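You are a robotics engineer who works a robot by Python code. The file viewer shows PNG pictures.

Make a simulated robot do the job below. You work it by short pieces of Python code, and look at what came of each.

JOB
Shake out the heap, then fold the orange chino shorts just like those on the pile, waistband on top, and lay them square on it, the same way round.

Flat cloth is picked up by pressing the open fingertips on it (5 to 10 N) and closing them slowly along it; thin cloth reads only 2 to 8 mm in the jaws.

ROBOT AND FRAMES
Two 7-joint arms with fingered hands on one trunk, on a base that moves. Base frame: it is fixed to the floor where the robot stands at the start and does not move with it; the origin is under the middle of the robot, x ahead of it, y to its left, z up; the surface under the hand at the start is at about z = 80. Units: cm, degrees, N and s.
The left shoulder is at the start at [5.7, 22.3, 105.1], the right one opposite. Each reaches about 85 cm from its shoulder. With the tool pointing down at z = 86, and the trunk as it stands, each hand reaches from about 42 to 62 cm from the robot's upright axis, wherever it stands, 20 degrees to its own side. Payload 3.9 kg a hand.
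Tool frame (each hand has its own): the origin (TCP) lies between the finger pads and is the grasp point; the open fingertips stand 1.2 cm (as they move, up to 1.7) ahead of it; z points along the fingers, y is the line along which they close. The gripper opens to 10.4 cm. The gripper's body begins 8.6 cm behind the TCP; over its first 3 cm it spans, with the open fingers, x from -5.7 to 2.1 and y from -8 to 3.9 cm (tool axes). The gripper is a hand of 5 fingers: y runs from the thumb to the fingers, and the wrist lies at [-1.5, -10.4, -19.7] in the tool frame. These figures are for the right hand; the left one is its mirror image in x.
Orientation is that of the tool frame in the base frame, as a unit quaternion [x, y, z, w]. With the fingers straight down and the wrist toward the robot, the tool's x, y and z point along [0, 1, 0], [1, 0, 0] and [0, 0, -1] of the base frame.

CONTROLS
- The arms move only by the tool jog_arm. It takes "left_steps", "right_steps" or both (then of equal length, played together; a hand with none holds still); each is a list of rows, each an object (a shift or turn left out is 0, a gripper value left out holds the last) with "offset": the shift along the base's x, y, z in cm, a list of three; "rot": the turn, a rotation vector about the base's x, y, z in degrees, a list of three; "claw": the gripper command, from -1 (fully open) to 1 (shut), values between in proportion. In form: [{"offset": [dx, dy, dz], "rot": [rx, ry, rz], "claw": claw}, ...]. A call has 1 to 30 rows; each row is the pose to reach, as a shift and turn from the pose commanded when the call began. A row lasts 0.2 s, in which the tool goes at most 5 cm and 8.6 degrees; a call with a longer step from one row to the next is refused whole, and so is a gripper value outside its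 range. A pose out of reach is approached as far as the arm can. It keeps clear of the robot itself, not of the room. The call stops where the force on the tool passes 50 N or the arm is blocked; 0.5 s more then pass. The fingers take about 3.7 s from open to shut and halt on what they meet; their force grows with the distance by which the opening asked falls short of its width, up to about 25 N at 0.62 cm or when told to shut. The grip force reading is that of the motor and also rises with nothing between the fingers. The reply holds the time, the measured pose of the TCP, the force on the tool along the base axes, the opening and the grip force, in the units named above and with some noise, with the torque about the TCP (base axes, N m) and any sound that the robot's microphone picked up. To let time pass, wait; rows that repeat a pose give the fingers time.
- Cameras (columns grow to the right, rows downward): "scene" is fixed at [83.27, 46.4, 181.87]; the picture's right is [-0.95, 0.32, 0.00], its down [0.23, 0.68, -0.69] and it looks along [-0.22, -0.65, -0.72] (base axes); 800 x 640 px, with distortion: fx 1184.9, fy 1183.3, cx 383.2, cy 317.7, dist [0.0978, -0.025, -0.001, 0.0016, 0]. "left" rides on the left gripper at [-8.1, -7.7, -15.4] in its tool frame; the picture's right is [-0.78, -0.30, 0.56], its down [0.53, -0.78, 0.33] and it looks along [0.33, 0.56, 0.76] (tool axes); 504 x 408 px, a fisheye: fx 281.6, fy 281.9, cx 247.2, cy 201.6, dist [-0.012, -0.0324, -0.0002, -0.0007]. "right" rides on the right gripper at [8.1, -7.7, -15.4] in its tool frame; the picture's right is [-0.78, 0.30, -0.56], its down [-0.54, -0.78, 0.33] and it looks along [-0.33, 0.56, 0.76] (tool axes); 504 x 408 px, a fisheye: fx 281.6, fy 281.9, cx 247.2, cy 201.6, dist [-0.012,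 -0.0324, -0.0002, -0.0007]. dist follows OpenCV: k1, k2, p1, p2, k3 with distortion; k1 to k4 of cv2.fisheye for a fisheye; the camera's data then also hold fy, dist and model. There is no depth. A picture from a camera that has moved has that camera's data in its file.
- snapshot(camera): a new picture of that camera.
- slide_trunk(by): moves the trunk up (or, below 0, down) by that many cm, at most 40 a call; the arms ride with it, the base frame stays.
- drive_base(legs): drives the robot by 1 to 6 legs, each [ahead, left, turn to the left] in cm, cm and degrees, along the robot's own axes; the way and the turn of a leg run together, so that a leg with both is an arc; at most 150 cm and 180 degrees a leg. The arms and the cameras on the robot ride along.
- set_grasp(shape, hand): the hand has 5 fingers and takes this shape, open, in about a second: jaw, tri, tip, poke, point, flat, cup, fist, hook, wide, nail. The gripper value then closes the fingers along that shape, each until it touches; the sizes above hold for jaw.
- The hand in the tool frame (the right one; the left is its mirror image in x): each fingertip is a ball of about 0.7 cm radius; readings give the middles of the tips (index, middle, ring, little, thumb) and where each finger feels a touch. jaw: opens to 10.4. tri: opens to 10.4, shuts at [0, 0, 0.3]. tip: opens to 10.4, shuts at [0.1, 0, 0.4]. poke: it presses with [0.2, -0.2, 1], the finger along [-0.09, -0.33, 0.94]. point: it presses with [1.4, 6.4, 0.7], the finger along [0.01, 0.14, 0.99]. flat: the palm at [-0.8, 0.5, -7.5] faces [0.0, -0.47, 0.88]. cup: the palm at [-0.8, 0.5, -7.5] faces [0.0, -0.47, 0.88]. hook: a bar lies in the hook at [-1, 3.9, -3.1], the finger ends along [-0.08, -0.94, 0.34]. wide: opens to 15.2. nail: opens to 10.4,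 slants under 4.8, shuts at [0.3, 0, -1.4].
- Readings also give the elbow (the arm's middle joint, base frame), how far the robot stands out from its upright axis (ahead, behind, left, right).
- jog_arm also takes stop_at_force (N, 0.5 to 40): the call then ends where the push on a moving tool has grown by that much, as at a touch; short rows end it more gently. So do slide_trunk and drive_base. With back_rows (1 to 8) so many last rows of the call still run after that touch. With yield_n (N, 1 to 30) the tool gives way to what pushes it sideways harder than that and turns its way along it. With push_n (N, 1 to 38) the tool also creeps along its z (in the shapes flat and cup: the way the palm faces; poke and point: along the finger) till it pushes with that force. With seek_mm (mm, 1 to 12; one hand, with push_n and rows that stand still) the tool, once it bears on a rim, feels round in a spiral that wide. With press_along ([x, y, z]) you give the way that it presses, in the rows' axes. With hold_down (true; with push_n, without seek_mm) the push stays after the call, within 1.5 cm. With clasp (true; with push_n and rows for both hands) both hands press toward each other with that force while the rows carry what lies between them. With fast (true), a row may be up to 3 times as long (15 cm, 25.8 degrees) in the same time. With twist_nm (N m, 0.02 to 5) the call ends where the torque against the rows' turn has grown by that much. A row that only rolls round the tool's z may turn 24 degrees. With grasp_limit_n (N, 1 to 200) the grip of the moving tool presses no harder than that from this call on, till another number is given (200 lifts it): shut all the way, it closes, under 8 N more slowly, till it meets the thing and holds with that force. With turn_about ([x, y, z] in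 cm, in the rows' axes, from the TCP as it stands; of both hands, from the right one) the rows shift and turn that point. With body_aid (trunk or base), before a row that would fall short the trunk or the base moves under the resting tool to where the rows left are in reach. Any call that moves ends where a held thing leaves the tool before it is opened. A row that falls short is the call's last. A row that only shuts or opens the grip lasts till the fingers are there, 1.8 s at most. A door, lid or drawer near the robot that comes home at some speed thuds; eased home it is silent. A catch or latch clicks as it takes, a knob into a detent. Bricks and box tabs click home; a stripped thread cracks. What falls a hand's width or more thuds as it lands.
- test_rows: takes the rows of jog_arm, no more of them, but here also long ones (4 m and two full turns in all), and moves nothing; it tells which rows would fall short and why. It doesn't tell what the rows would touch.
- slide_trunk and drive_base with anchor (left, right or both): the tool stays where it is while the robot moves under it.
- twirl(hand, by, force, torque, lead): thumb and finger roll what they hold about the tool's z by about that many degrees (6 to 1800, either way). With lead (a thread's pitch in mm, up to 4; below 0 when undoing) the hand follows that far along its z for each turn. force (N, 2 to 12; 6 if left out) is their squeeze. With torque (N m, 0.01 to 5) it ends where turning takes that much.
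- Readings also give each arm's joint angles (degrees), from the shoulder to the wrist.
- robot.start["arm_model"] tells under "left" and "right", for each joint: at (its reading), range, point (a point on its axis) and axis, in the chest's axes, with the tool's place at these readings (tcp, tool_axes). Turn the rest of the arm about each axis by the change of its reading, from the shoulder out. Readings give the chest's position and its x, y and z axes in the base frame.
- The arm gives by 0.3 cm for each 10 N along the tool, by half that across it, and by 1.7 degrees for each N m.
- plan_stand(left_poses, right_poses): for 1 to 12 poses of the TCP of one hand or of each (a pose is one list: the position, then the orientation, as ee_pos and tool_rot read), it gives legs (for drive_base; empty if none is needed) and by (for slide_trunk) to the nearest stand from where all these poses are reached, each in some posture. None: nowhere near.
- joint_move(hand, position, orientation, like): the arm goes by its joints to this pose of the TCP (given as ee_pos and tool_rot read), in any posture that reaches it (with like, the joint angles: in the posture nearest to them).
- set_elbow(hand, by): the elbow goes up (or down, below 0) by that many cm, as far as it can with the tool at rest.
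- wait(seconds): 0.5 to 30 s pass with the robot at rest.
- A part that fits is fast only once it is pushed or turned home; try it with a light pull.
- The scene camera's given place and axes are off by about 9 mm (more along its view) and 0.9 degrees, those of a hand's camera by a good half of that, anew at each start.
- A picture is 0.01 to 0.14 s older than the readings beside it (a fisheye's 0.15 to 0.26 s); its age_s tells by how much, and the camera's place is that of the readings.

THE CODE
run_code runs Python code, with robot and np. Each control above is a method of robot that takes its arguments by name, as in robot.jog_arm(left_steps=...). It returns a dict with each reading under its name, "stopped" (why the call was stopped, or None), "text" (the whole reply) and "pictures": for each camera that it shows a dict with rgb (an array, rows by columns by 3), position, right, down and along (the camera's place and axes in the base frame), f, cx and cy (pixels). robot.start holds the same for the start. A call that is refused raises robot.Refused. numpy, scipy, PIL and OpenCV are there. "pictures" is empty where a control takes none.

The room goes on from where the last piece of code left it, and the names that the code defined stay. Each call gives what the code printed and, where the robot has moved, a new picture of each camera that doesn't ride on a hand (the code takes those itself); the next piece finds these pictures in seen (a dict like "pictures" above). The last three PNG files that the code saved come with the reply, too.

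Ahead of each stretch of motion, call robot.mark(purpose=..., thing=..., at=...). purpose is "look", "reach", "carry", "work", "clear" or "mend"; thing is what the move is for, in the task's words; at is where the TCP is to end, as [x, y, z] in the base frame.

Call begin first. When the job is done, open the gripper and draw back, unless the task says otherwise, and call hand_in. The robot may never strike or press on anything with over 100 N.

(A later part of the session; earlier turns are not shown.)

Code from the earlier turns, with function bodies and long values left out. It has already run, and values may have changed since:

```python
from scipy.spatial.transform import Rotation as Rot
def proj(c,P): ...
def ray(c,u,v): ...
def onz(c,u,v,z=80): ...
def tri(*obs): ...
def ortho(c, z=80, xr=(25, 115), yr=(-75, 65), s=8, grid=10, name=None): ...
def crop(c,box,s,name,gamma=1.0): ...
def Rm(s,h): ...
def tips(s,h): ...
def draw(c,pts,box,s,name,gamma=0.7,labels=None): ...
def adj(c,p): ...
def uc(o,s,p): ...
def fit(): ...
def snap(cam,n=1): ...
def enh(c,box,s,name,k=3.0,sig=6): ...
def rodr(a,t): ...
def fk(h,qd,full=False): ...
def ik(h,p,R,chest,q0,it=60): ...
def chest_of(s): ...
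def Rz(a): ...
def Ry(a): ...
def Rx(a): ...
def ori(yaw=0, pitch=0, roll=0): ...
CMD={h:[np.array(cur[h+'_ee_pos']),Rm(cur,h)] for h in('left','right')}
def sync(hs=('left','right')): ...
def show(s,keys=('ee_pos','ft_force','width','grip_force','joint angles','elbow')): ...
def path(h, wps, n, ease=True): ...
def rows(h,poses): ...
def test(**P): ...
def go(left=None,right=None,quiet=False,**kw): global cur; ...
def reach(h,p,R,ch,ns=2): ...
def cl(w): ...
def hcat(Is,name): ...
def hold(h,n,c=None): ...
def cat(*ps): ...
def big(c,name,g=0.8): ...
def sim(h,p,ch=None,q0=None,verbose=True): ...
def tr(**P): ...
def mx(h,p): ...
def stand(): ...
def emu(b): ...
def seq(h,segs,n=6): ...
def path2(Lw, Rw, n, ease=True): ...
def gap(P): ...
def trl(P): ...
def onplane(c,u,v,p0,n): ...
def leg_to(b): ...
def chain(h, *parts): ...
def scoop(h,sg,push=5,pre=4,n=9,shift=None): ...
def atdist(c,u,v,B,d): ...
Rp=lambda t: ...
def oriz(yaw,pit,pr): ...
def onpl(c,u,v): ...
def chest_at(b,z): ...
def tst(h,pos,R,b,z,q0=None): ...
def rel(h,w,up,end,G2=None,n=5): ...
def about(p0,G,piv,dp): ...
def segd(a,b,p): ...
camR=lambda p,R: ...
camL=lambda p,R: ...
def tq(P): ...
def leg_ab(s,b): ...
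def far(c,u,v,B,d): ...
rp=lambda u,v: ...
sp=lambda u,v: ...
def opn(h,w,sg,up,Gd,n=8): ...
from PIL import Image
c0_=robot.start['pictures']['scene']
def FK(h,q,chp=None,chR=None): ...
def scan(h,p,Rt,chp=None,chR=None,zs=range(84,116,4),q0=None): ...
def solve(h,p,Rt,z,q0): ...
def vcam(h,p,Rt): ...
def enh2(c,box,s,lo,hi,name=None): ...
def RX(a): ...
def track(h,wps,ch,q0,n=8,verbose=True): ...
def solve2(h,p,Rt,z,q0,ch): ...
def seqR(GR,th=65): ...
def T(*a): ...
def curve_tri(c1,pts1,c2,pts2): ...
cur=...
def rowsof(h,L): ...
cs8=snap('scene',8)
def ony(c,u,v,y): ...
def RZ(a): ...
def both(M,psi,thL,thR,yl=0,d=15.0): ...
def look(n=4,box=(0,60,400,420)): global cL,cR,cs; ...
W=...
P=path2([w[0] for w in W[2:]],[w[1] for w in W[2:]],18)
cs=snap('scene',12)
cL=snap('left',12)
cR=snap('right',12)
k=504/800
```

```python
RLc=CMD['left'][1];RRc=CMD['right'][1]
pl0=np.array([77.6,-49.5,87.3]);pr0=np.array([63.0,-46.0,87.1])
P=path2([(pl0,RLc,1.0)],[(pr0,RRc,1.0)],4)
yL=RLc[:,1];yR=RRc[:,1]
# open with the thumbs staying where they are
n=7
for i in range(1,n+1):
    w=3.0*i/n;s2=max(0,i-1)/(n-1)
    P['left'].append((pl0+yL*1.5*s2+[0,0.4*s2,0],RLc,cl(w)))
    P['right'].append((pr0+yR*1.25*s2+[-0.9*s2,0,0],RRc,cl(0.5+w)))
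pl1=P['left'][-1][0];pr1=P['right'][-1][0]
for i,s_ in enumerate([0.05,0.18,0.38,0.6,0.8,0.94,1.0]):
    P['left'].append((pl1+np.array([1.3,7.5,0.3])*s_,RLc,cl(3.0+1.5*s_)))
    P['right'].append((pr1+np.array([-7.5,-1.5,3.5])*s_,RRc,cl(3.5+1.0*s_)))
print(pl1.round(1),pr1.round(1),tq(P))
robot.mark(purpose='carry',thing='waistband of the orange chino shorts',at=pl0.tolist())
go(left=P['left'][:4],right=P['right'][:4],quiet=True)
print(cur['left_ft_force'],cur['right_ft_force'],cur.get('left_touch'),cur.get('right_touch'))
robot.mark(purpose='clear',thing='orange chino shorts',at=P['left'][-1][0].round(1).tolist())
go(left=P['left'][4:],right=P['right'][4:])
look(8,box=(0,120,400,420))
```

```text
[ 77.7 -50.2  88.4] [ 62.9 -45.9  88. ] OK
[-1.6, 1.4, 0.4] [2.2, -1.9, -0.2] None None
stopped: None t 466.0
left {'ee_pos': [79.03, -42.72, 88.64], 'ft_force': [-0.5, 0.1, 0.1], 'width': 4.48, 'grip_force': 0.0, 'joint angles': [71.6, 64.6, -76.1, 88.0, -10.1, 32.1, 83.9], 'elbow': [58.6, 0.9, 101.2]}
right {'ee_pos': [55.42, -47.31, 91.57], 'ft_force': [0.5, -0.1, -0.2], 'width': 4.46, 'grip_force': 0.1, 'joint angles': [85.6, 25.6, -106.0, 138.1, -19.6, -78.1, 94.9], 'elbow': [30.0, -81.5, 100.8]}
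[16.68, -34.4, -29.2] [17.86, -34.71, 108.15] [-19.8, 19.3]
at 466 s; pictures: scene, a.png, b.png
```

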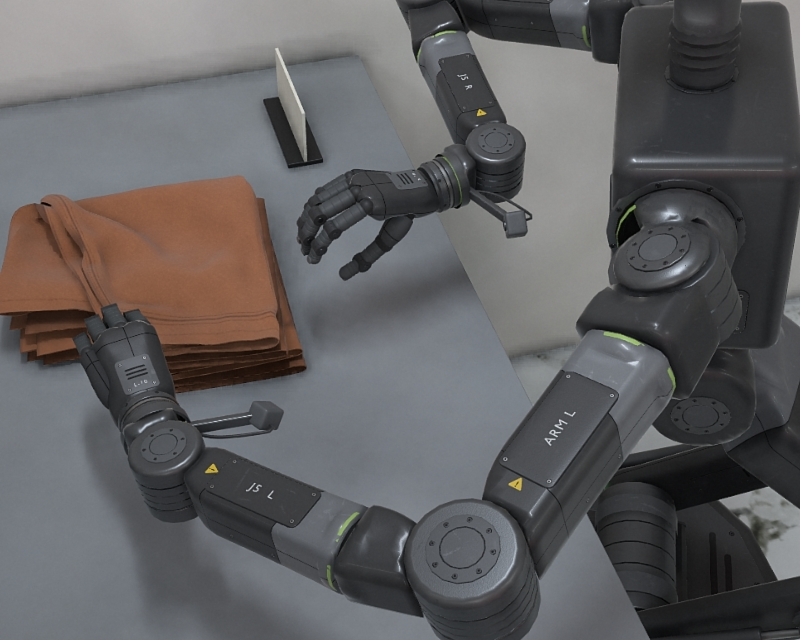

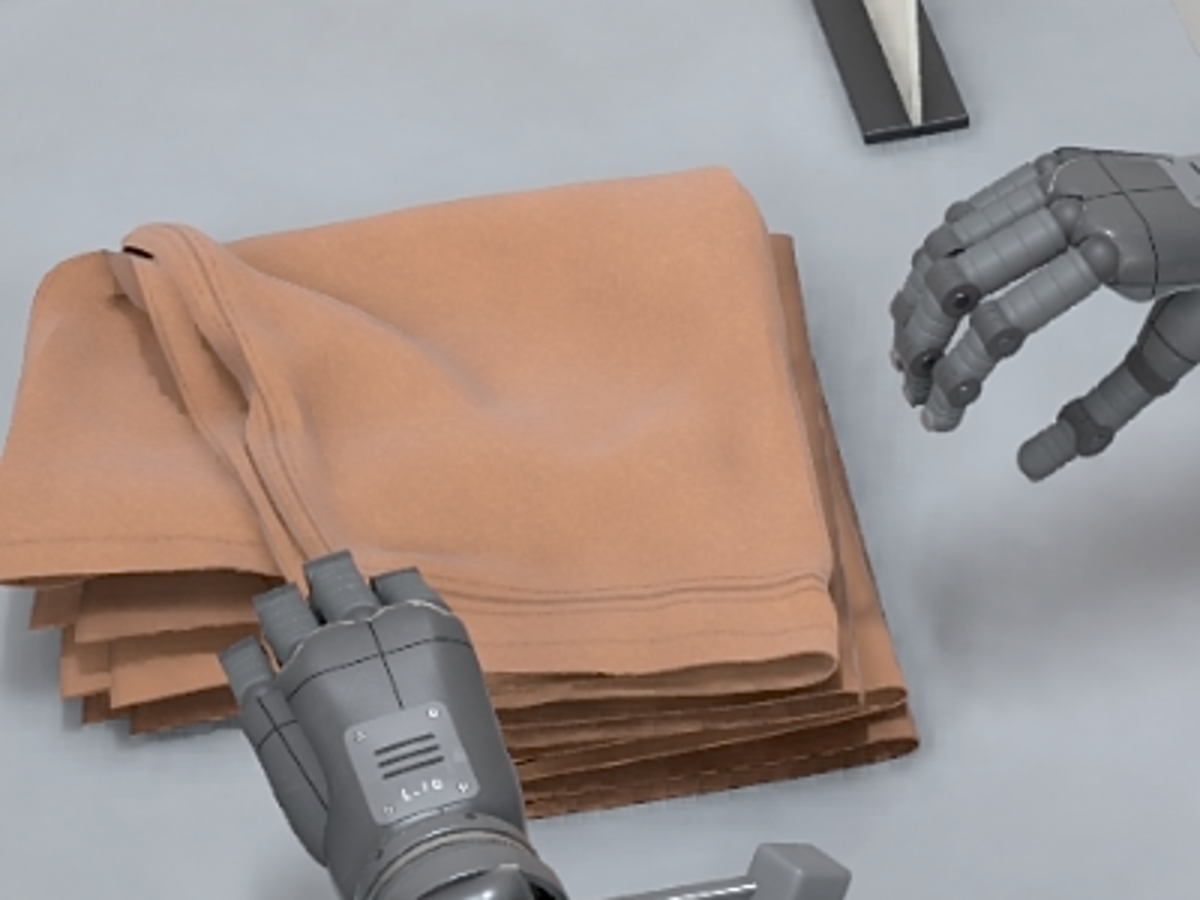

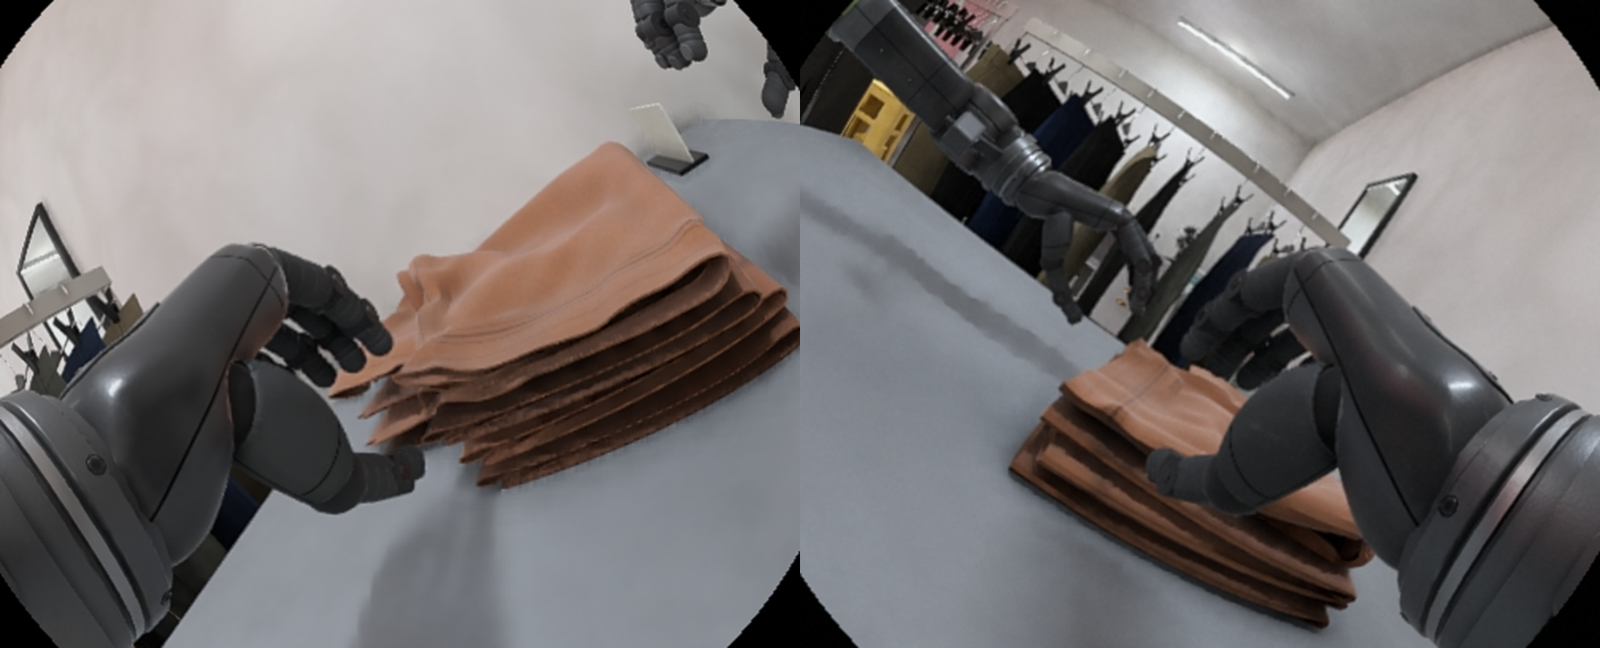

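```python
RP=ori(-87,45,0)
CH=(np.array(cur['chest position']),np.array(cur['chest axes']).T)
qa=track('left',[((91.5,-48.5,94.5),RP)],CH,cur['left_joint angles'])[-1]
qb_=track('right',[((54,-60,105),ori(20,45,0))],CH,cur['right_joint angles'])[-1]
ch2=chest_at(stand(),100.5)
track('left',[((91.5,-48.5,87.5),RP),((94,-55,86.1),RP),((94,-60.3,86.0),RP),((92.4,-60.3,86.0),RP),((90.8,-57.5,86.0),RP)],ch2,qa)
track('right',[((54,-60,98),ori(20,45,0))],ch2,qb_)
RP2=ori(-80,45,0)
track('left',[((91.5,-48.5,87.5),RP2),((94,-55,86.1),RP2),((94,-60.3,86.0),RP2),((92.4,-60.3,86.0),RP2),((90.8,-57.5,86.0),RP2)],ch2,qa);
```

```text
left [ 92. -48.  94.] [ 88.  37. -80.  38. -16.  58.  91.] err 0.0 el [ 65. -14. 103.] wr [ 92. -27. 101.] min el y,z -14 101
  right [ 54. -60. 105.] [ 122.   61. -108.  136.   16.  -23.   87.] err 0.6 el [ 11. -88. 114.] wr [ 34. -69. 112.] min el y,z -88 103
  left [ 92. -48.  88.] [ 93.  46. -79.  53. -17.  51.  94.] err 0.0 el [ 66. -11.  95.] wr [ 92. -27.  94.] min el y,z -15 93
  left [ 94. -55.  86.] [ 95.  29. -79.  29. -17.  58.  90.] err 0.0 el [ 67. -21.  95.] wr [ 94. -34.  93.] min el y,z -21 95
  left [ 94. -60.  86.] [ 97.  14. -78.   7. -17.  63.  88.] err 0.3 el [ 65. -29.  96.] wr [ 94. -39.  93.] min el y,z -29 95
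  left [ 92. -60.  86.] [ 95.  23. -79.  28. -17.  53.  91.] err 0.2 el [ 67. -24.  95.] wr [ 93. -39.  93.] min el y,z -29 95
  left [ 91. -58.  86.] [ 94.  33. -80.  45. -18.  47.  93.] err 0.0 el [ 67. -18.  95.] wr [ 91. -36.  93.] min el y,z -23 95
  right [ 54. -60.  98.] [ 131.   62. -107.  141.   21.  -27.   86.] err 0.1 el [ 13. -90. 107.] wr [ 35. -69. 105.] min el y,z -90 105
  left [ 92. -48.  88.] [ 93.  50. -80.  64. -18.  38.  97.] err 0.0 el [65. -8. 95.] wr [ 89. -27.  94.] min el y,z -14 93
  left [ 94. -55.  86.] [ 93.  36. -79.  46. -18.  41.  94.] err 0.0 el [ 67. -16.  95.] wr [ 92. -34.  93.] min el y,z -16 95
  left [ 94. -60.  86.] [ 95.  27. -80.  36. -18.  42.  94.] err 0.0 el [ 67. -22.  95.] wr [ 92. -39.  93.] min el y,z -22 95
  left [ 92. -60.  86.] [ 94.  31. -80.  45. -19.  37.  95.] err 0.0 el [ 67. -20.  95.] wr [ 90. -39.  93.] min el y,z -22 95
  left [ 91. -58.  86.] [ 93.  38. -81.  57. -19.  33.  97.] err 0.0 el [ 67. -15.  95.] wr [ 89. -36.  93.] min el y,z -19 95
at 466 s; pictures: none, as the robot has not moved
```

```python
RP=ori(-83,45,0)
P=path2([((91.5,-49,95.5),RP)],[((57,-59,106),ori(20,42,0))],9)
print(tq(P))
robot.mark(purpose='mend',thing='top pair of the pile',at=[91.5,-49,87.5])
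go(**P,quiet=True)
cur=robot.slide_trunk(by=-8);sync();show(cur)
look(8,box=(0,120,400,420))
enh2(cL,(240,170,420,330),7,0,190,'c.png')
```

```text
OK
stopped: None t 470.4
left {'ee_pos': [91.43, -48.87, 87.72], 'ft_force': [-0.3, 0.2, 0.1], 'width': 4.49, 'grip_force': 0.1, 'joint angles': [90.6, 49.6, -70.7, 63.6, -27.6, 42.7, 103.4], 'elbow': [66.0, -9.0, 93.4]}
right {'ee_pos': [56.85, -58.83, 98.14], 'ft_force': [0.2, -0.6, -0.4], 'width': 4.46, 'grip_force': 0.1, 'joint angles': [94.1, 51.4, -59.5, 137.1, 48.6, -47.4, 49.8], 'elbow': [20.2, -89.9, 95.3]}
[16.68, -34.4, -29.2] [21.07, -36.61, 99.43] [-11.8, 27.3]
at 470 s; pictures: scene, a.png, b.png, c.png
```

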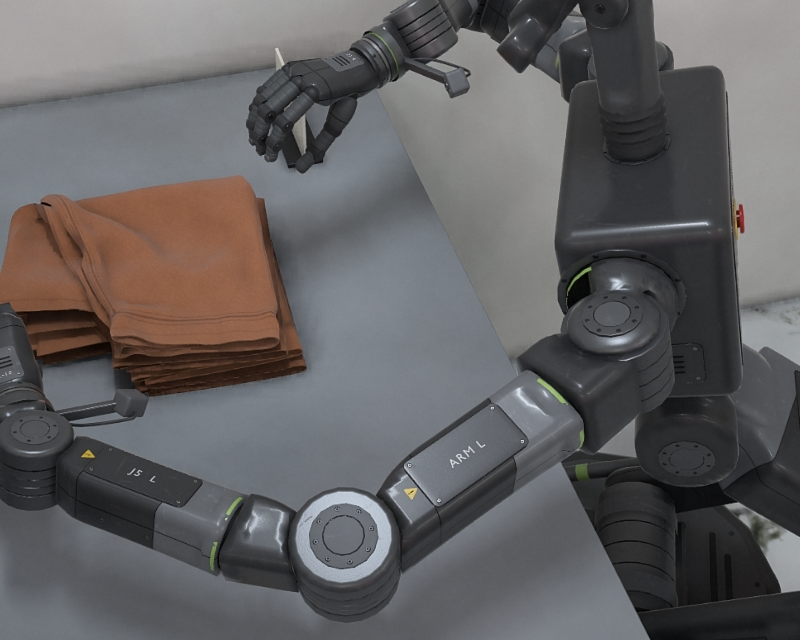

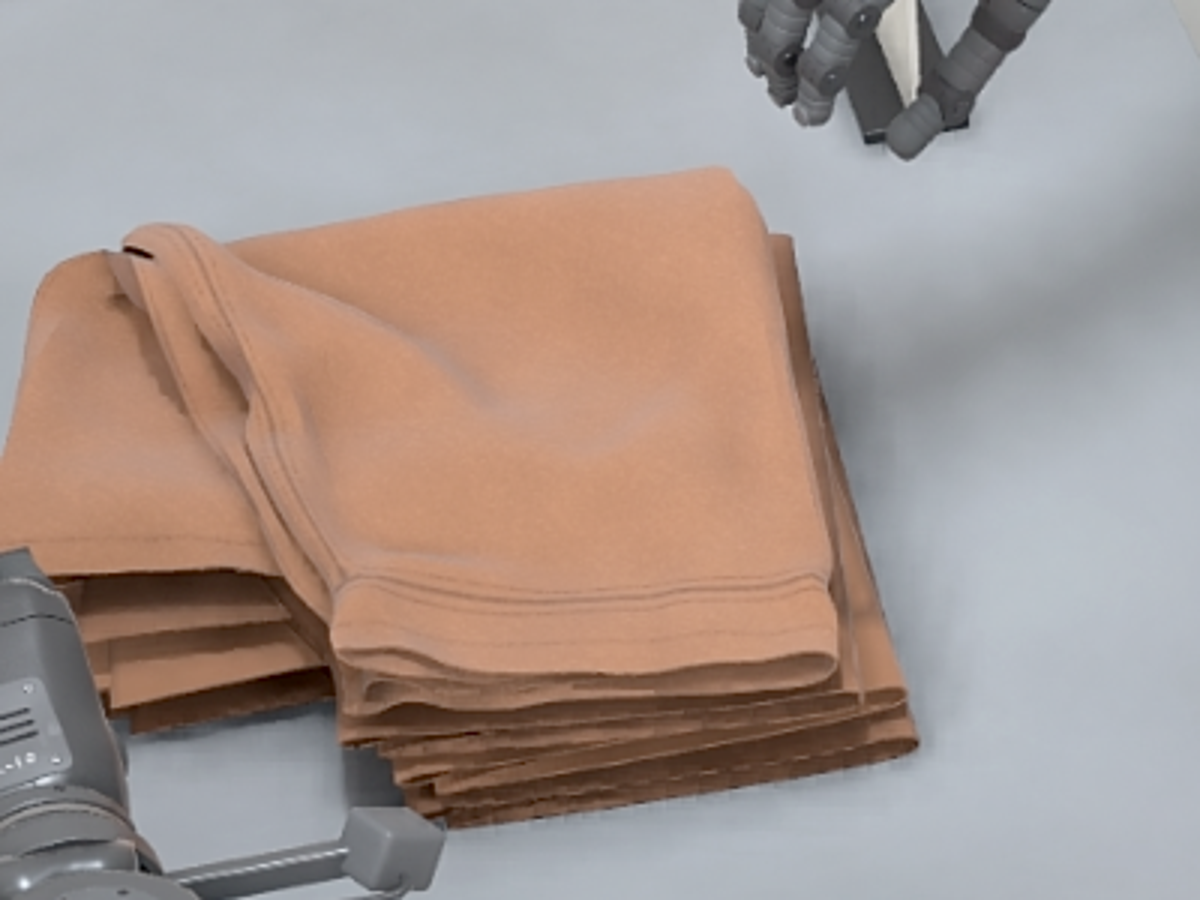

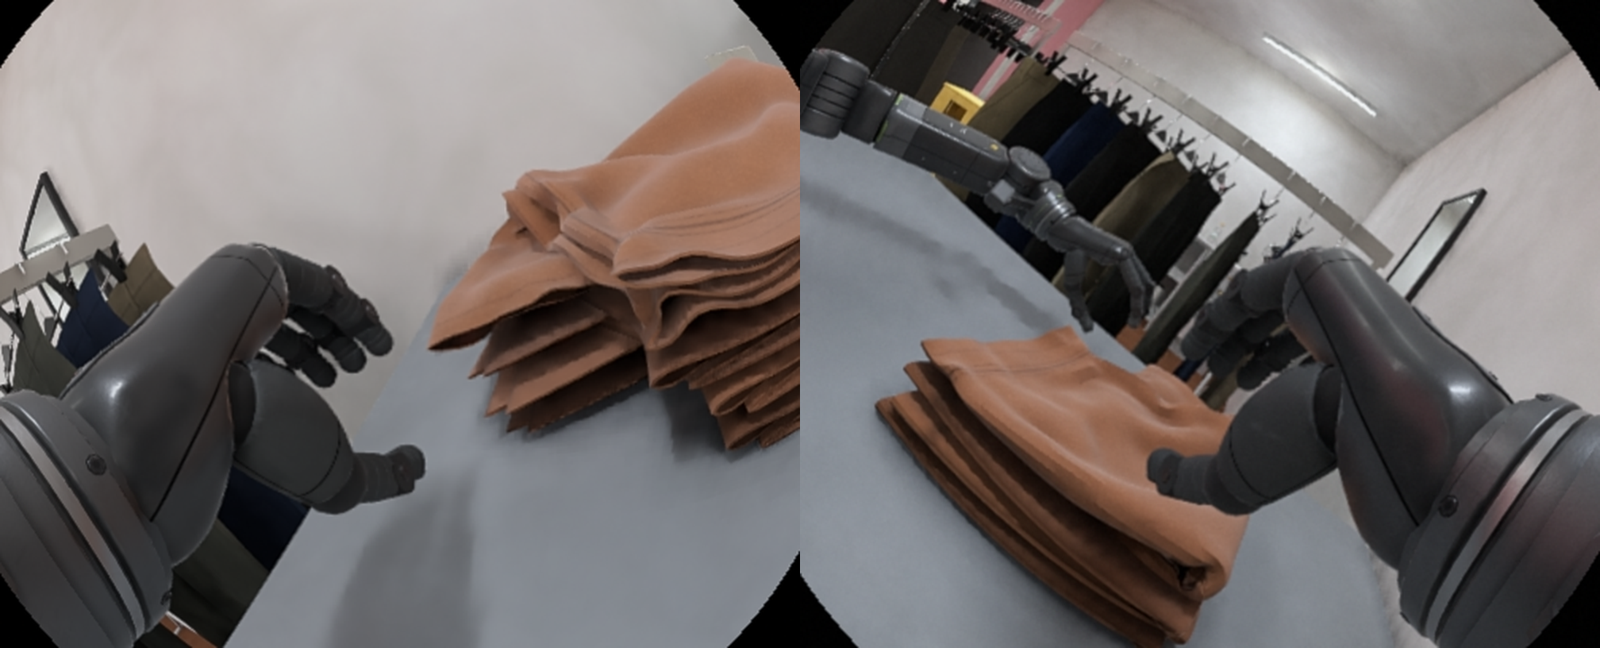

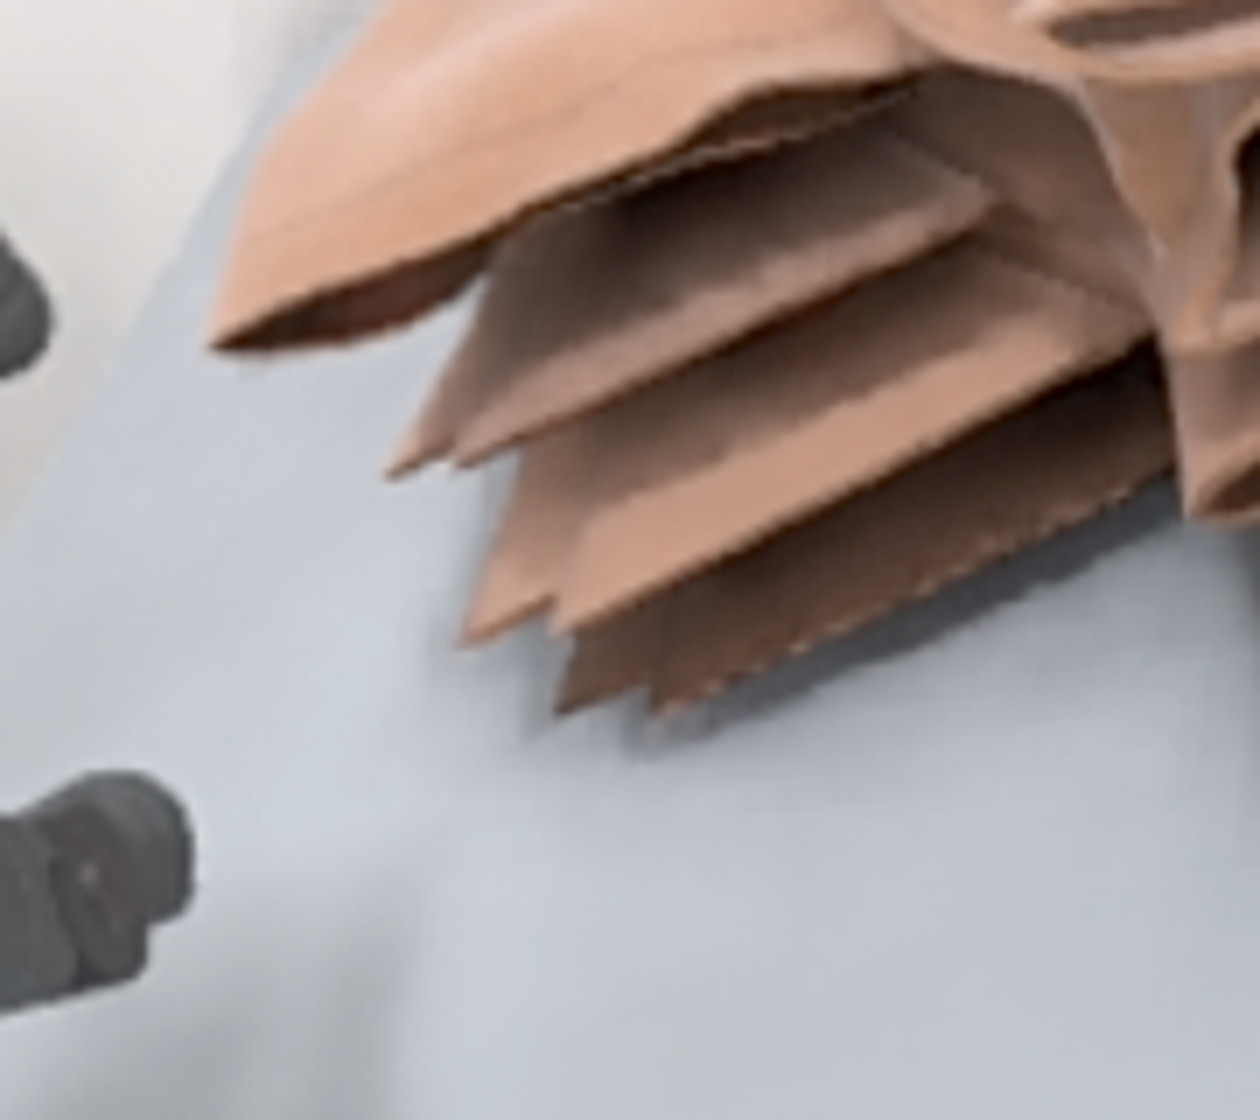

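```python
print('pair hem corner',T((cL,240+388/7,170+475/7),(cs8,10,329.3)),'2nd',T((cL,240+460/7,170+643/7),(cs8,62/3,1057/3)))
print('my hem corner',T((cL,240+210/7,170+347/7),(cs,-4,315)))
cLa=cL
RQ=ori(-83,57,-3);pq=np.array([94,-54.5,86.2])
print('cam',(pq+RQ@[-8.1,-7.7,-15.4]).round(1),'wrist',(pq+RQ@[1.5,-10.4,-19.7]).round(1),'thumb',(pq+RQ@[0,-3.1,.3]).round(1))
P=dict(left=path('left',[(pq,RQ)],6));print(tq(P));sim('left',P['left'])
```

```text
pair hem corner (array([ 91. , -56.4,  83.6]), [0.17, 0.17]) 2nd (array([ 90.4, -53.8,  82.2]), [0.15, 0.15])
my hem corner (array([ 91.8, -56.1,  86.5]), [0.23, 0.23])
cam [ 84.6 -38.1  88.3] wrist [ 93.8 -32.3  88.1] thumb [ 93.8 -53.1  83.4]
OK
   left [ 86.  32. -60.  38. -19.  55.  87.] err 0.0 elbow [ 67. -18.  90.] wrist [ 94. -32.  88.]
at 470 s; pictures: scene
```

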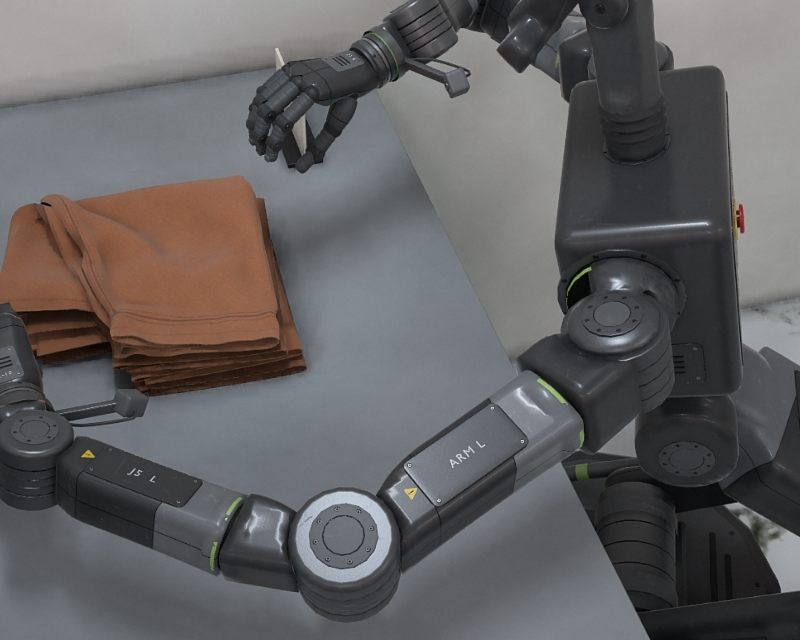

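```python
RQ=ori(-83,55,-3);pq=np.array([95.2,-54.5,86.3])
P=dict(left=path('left',[((94.6,-49.8,87.3),ori(-83,50,-1)),(pq,RQ)],7));print(tq(P));sim('left',P['left'])
robot.mark(purpose='mend',thing='top pair of the pile',at=pq.tolist())
go(**P)
print(cur.get('left_touch'))
cL=snap('left',12)
Image.fromarray(cL['rgb'].astype(np.uint8)).resize((1260,1020),Image.LANCZOS).save('a.png')
uv=proj(cL,np.array([[91.8,-56.1,86.5]]))[0];u0,v0=int(uv[0])-20,int(uv[1])-70;print(u0,v0)
enh2(cL,(u0,v0,u0+170,v0+140),8,0,170,'b.png')
```

```text
OK
   left [ 89.  29. -62.  30. -20.  58.  87.] err 0.0 elbow [ 67. -20.  91.] wrist [ 95. -32.  89.]
stopped: None t 473.2
left {'ee_pos': [95.35, -54.54, 86.09], 'ft_force': [-0.6, 0.3, 0.2], 'width': 4.49, 'grip_force': 0.0, 'joint angles': [89.3, 28.9, -61.9, 28.9, -20.1, 59.4, 87.2], 'elbow': [67.1, -20.5, 91.3]}
right {'ee_pos': [56.99, -58.93, 97.94], 'ft_force': [0.9, -0.9, -0.1], 'width': 4.46, 'grip_force': 0.0, 'joint angles': [94.0, 51.5, -59.7, 137.0, 48.5, -47.3, 49.8], 'elbow': [20.2, -89.9, 95.2]}
[16.68, -34.4, -29.2] [21.16, -36.69, 99.4] [-11.8, 27.3]
None
265 147
at 473 s; pictures: scene, a.png, b.png
```

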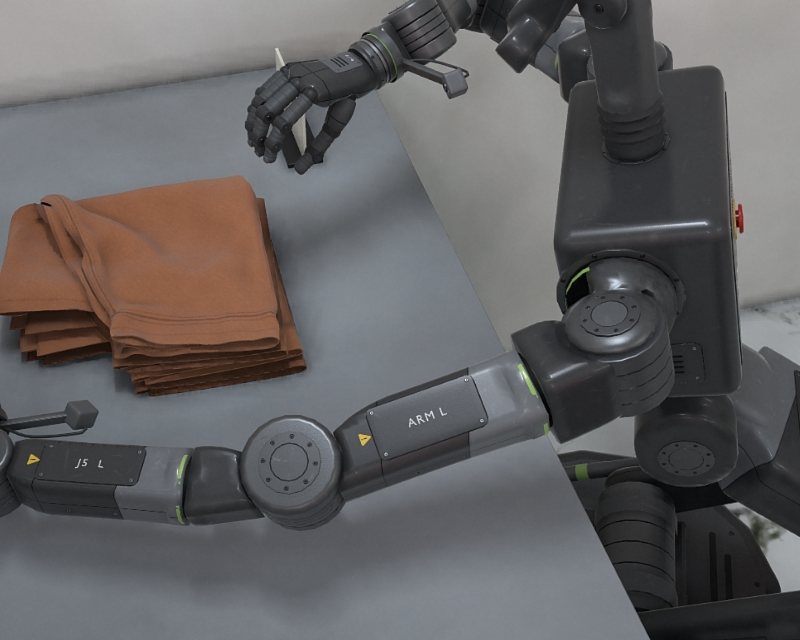

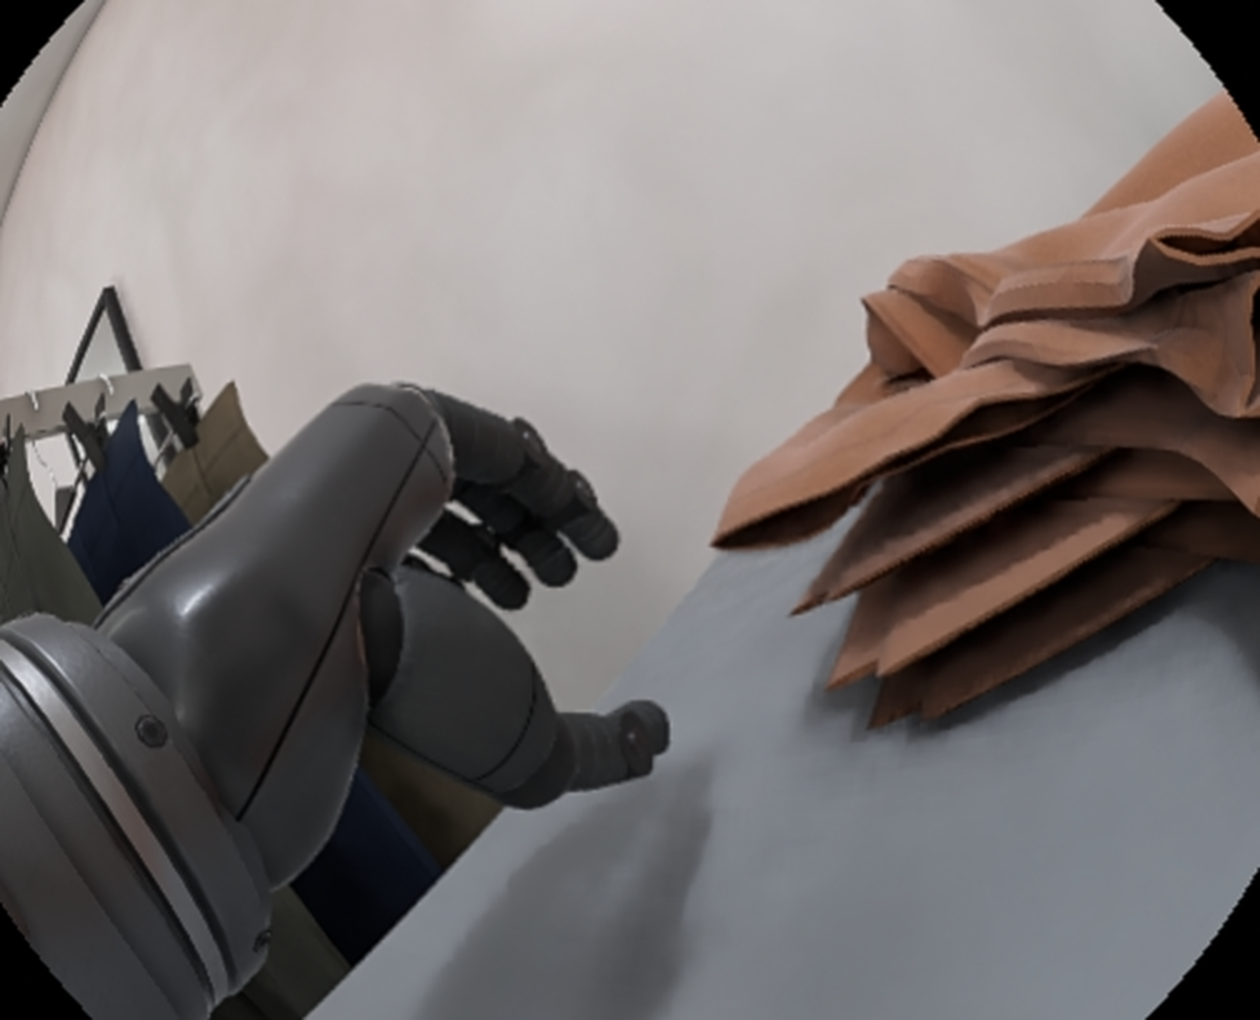

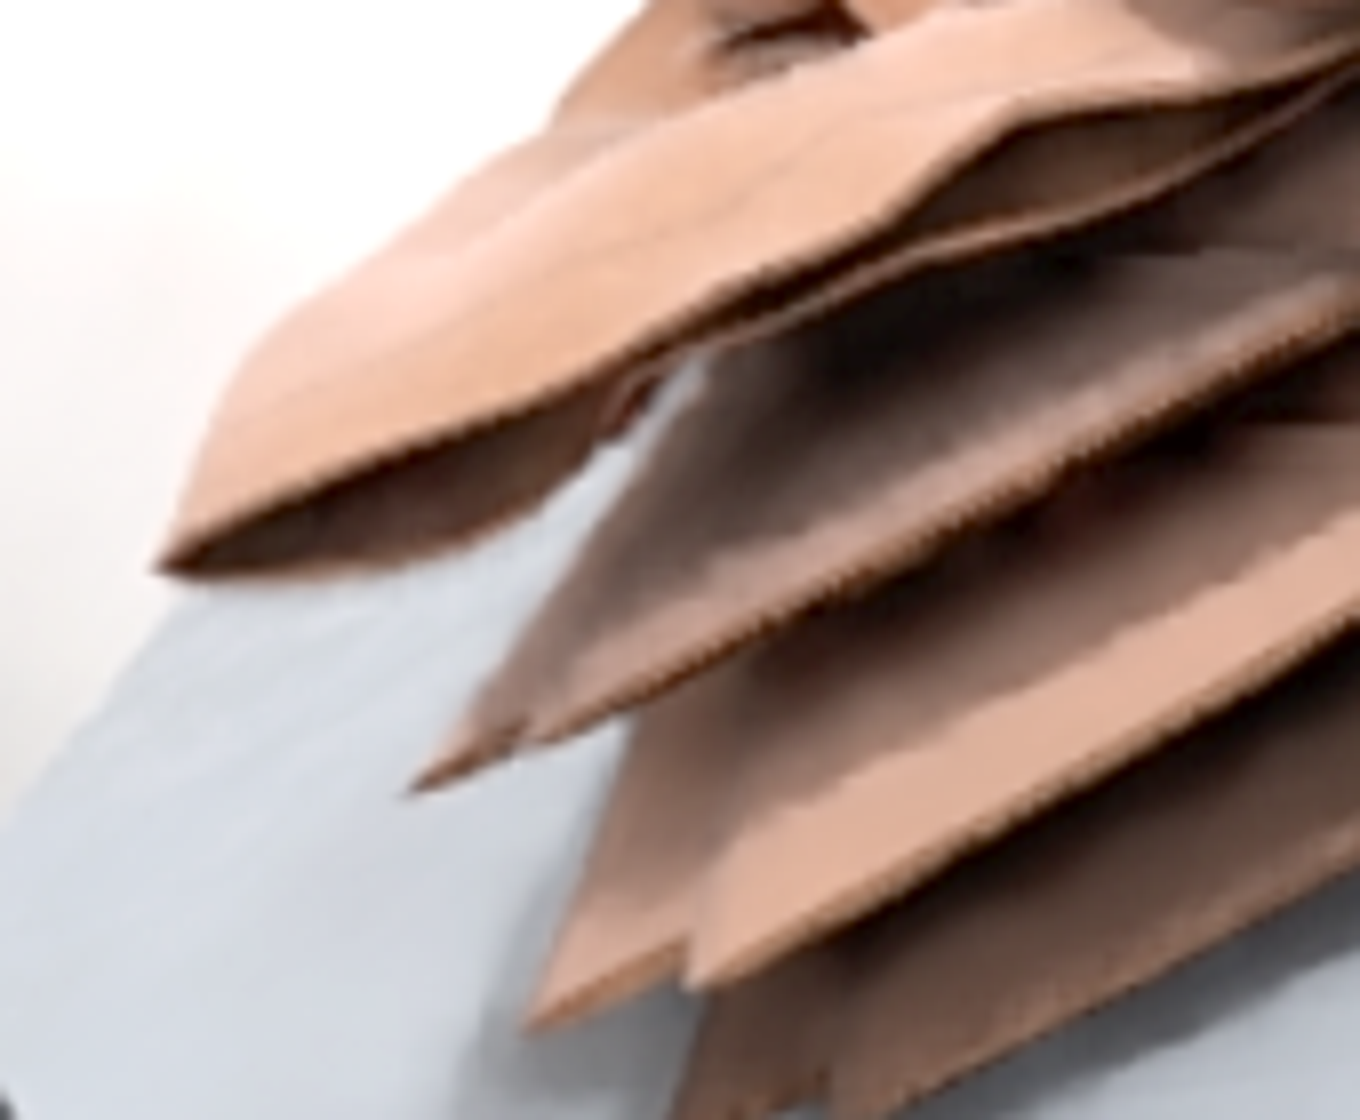

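```python
cLb=cL
print('cam',np.round(cL['position'],1))
def px(x,y): return (265+x/8-.5,147+y/8-.5)
for nm_,xy in dict(bit=(615,432),bit2=(655,385),lowhem1=(450,550),lowhem2=(760,330),lowhem3=(950,255),lowhem4=(1150,190)).items():
    print(nm_,[ony(cL,*px(*xy),yy).round(1) for yy in(-55,-58,-61,-65,-70)])
print('A corner',T((cLa,240+210/7,170+347/7),(cL,265+155/8,147+572/8)))
print('pair corner',T((cLa,240+388/7,170+475/7),(cL,265+405/8,147+795/8),(cs8,10,329.3)))
cL=snap('left',24)
enh2(cL,(320,160,420,215),14,0,110,'a.png')
```

```text
cam [ 85.6 -37.7  88.9]
bit [array([ 87.8, -55. ,  85.8]), array([ 88.1, -58. ,  85.2]), array([ 88.5, -61. ,  84.7]), array([ 89., -65.,  84.]), array([ 89.6, -70. ,  83.1])]
bit2 [array([ 87.3, -55. ,  85.9]), array([ 87.6, -58. ,  85.4]), array([ 87.9, -61. ,  84.9]), array([ 88.2, -65. ,  84.2]), array([ 88.7, -70. ,  83.4])]
lowhem1 [array([ 89.4, -55. ,  85.6]), array([ 90., -58.,  85.]), array([ 90.7, -61. ,  84.5]), array([ 91.5, -65. ,  83.7]), array([ 92.6, -70. ,  82.8])]
lowhem2 [array([ 86.4, -55. ,  85.9]), array([ 86.5, -58. ,  85.3]), array([ 86.6, -61. ,  84.8]), array([ 86.8, -65. ,  84.1]), array([ 87. , -70. ,  83.3])]
lowhem3 [array([ 84.8, -55. ,  85.6]), array([ 84.6, -58. ,  85. ]), array([ 84.5, -61. ,  84.4]), array([ 84.3, -65. ,  83.7]), array([ 84. , -70. ,  82.7])]
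lowhem4 [array([ 83.1, -55. ,  85.2]), array([ 82.7, -58. ,  84.5]), array([ 82.2, -61. ,  83.9]), array([ 81.6, -65. ,  83. ]), array([ 80.9, -70. ,  82. ])]
A corner (array([ 92.4, -57.7,  86.3]), [0.09, 0.09])
pair corner (array([ 91. , -56.3,  83.6]), [0.24, 0.14, 0.12])
at 473 s; pictures: a.png
```

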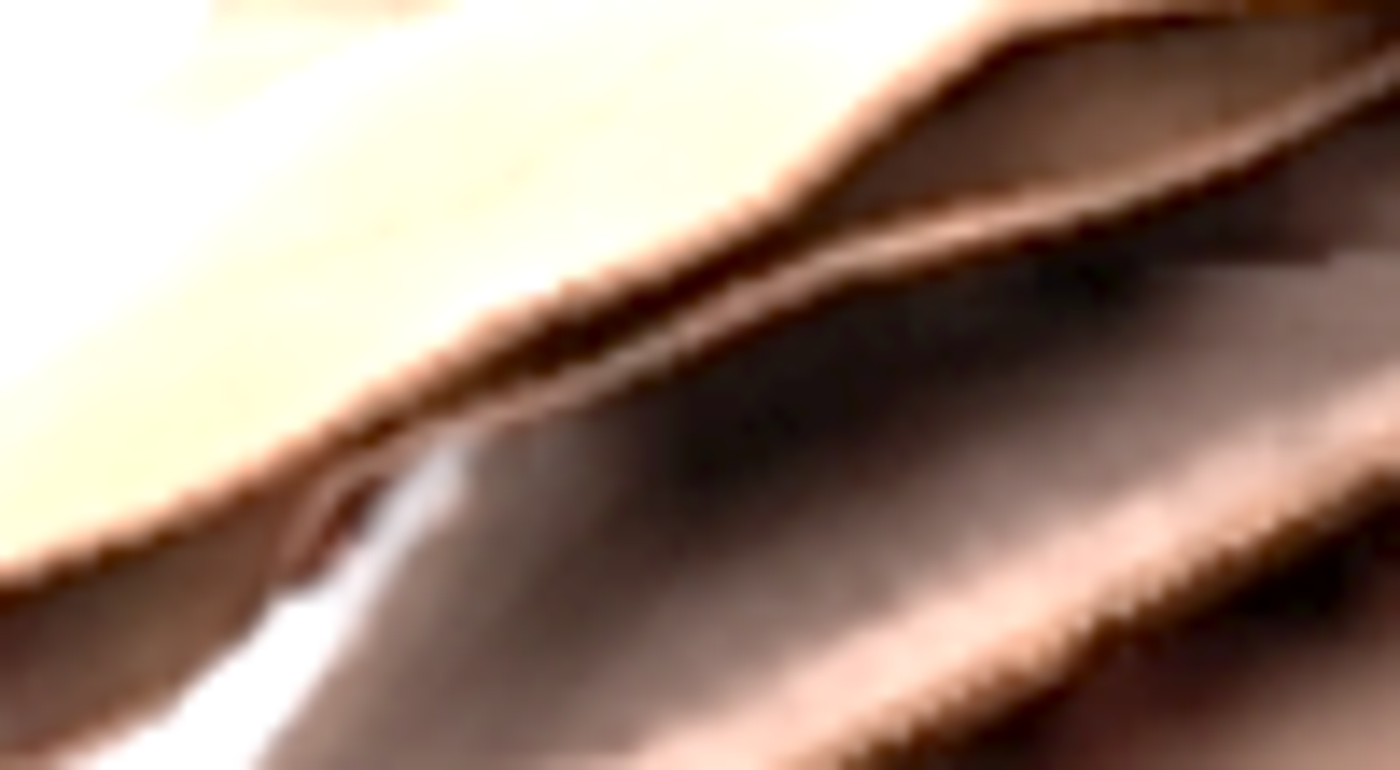

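```python
RQ2=ori(-82,50,0);off=RQ2@np.array([-0.09,-3.05,0.3])
th=[(94.6,-56.2,83.5),(93.3,-57.8,83.5),(91.7,-57.8,83.5)]
P=dict(left=path('left',[(np.array(t)-off,RQ2) for t in th],9));print(tq(P));sim('left',P['left'])
pe=np.array(th[-1])-off;print(pe,'cam',(pe+RQ2@[-8.1,-7.7,-15.4]).round(1))
robot.mark(purpose='mend',thing='top pair of the pile',at=pe.round(1).tolist())
go(**P,stop_at_force=1.8)
print(cur.get('left_touch'),tips(cur,'left').round(1)[[0,4]])
tc=cur.get('left_touch')
if tc and tc[4]: print('contact',(np.array(cur['left_ee_pos'])+Rot.from_quat(cur['left_tool_rot']).as_matrix()@tc[4]).round(1))
cL=snap('left',8)
Image.fromarray(cL['rgb'].astype(np.uint8)).resize((1260,1020),Image.LANCZOS).save('a.png')
```

```text
OK
   left [ 89.  33. -68.  50. -25.  38.  95.] err 0.0 elbow [ 67. -18.  91.] wrist [ 90. -38.  91.]
[ 92.03 -59.5   86.03] cam [ 81.7 -44.   90. ]
stopped: stopped in row 9 (left hand): the force on the tool changed by as much as was asked; the commanded pose now lies on the row's line, as far along as the tool got t 476.7
left {'ee_pos': [92.67, -59.62, 85.82], 'ft_force': [0.7, 0.9, 0.1], 'width': 4.53, 'grip_force': 0.0, 'joint angles': [88.6, 31.7, -66.8, 47.2, -24.8, 40.5, 94.0], 'elbow': [67.1, -18.9, 91.0]}
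right {'ee_pos': [57.0, -58.94, 97.93], 'ft_force': [0.8, -1.0, 0.2], 'width': 4.46, 'grip_force': 0.2, 'joint angles': [94.0, 51.5, -59.7, 137.0, 48.5, -47.3, 49.8], 'elbow': [20.2, -89.9, 95.2]}
[16.68, -34.4, -29.2] [21.16, -36.7, 99.4] [-11.8, 27.3]
[None, None, None, None, [-0.65, -3.55, -0.99]] [[ 92.4 -61.9  87.9]
 [ 92.5 -58.   83.1]]
contact [ 91.6 -56.7  83.7]
at 477 s; pictures: scene, a.png
```

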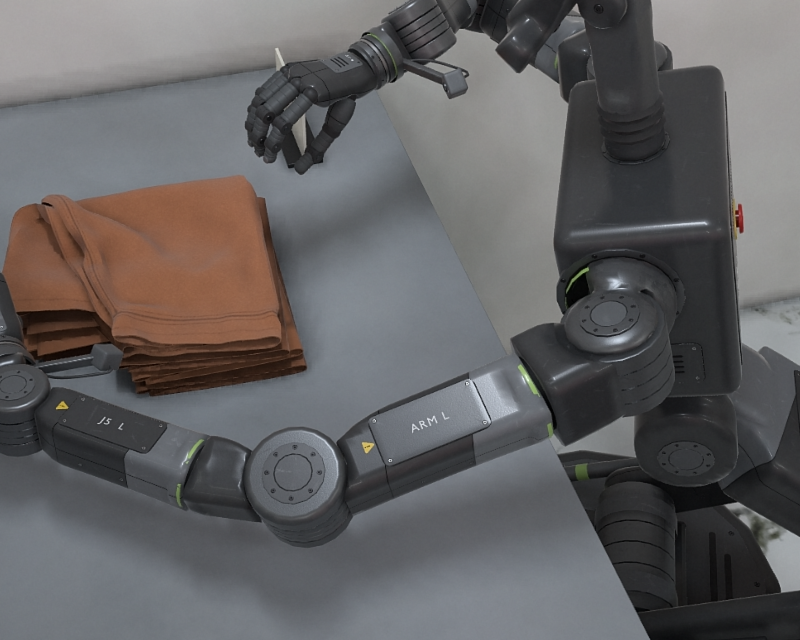

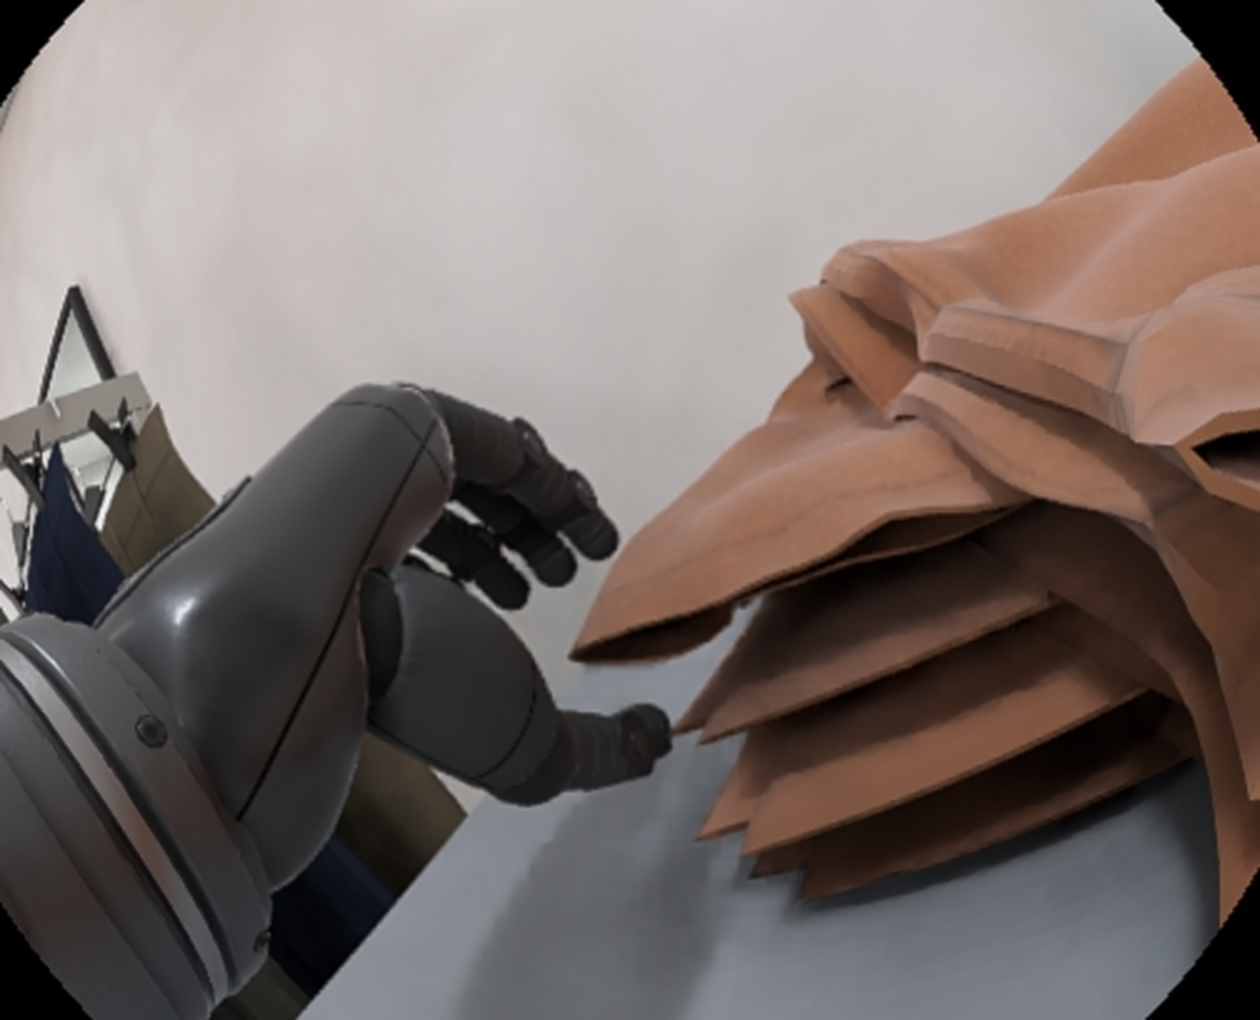

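```python
p0=np.array(CMD['left'][0]);print(p0.round(2))
pe=np.array(cur['left_ee_pos'])+[-1.55,2.75,0.2]
P=dict(left=path('left',[(p0+(pe-p0)*[0.55,0.4,0.5],RQ2),(pe,RQ2)],7))
robot.mark(purpose='mend',thing='top pair of the pile',at=pe.round(1).tolist())
go(**P,stop_at_force=8)
print(cur.get('left_touch'))
cs=snap('scene',8);cL=snap('left',8)
I=Image.new('RGB',(2040,750));I.paste(enh2(c0_,(0,160,340,410),3,10,170),(0,0));I.paste(enh2(cs,(0,160,340,410),3,10,170),(1020,0));I.resize((1632,600)).save('a.png')
Image.fromarray(cL['rgb'].astype(np.uint8)).resize((1260,1020),Image.LANCZOS).save('b.png')
```

```text
[ 92.67 -59.62  85.82]
stopped: None t 478.8
left {'ee_pos': [91.12, -56.93, 86.04], 'ft_force': [1.6, -0.2, 1.1], 'width': 4.38, 'grip_force': 0.1, 'joint angles': [87.1, 38.8, -67.6, 57.9, -25.0, 37.2, 96.8], 'elbow': [66.8, -14.8, 90.9]}
right {'ee_pos': [56.99, -58.93, 97.94], 'ft_force': [0.7, -1.0, 0.3], 'width': 4.46, 'grip_force': 0.0, 'joint angles': [94.0, 51.5, -59.7, 137.0, 48.5, -47.3, 49.8], 'elbow': [20.2, -89.9, 95.2]}
[16.68, -34.4, -29.2] [21.16, -36.69, 99.41] [-11.8, 27.3]
[None, None, None, None, [-0.38, -3.62, 0.23]]
at 479 s; pictures: scene, a.png, b.png
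```

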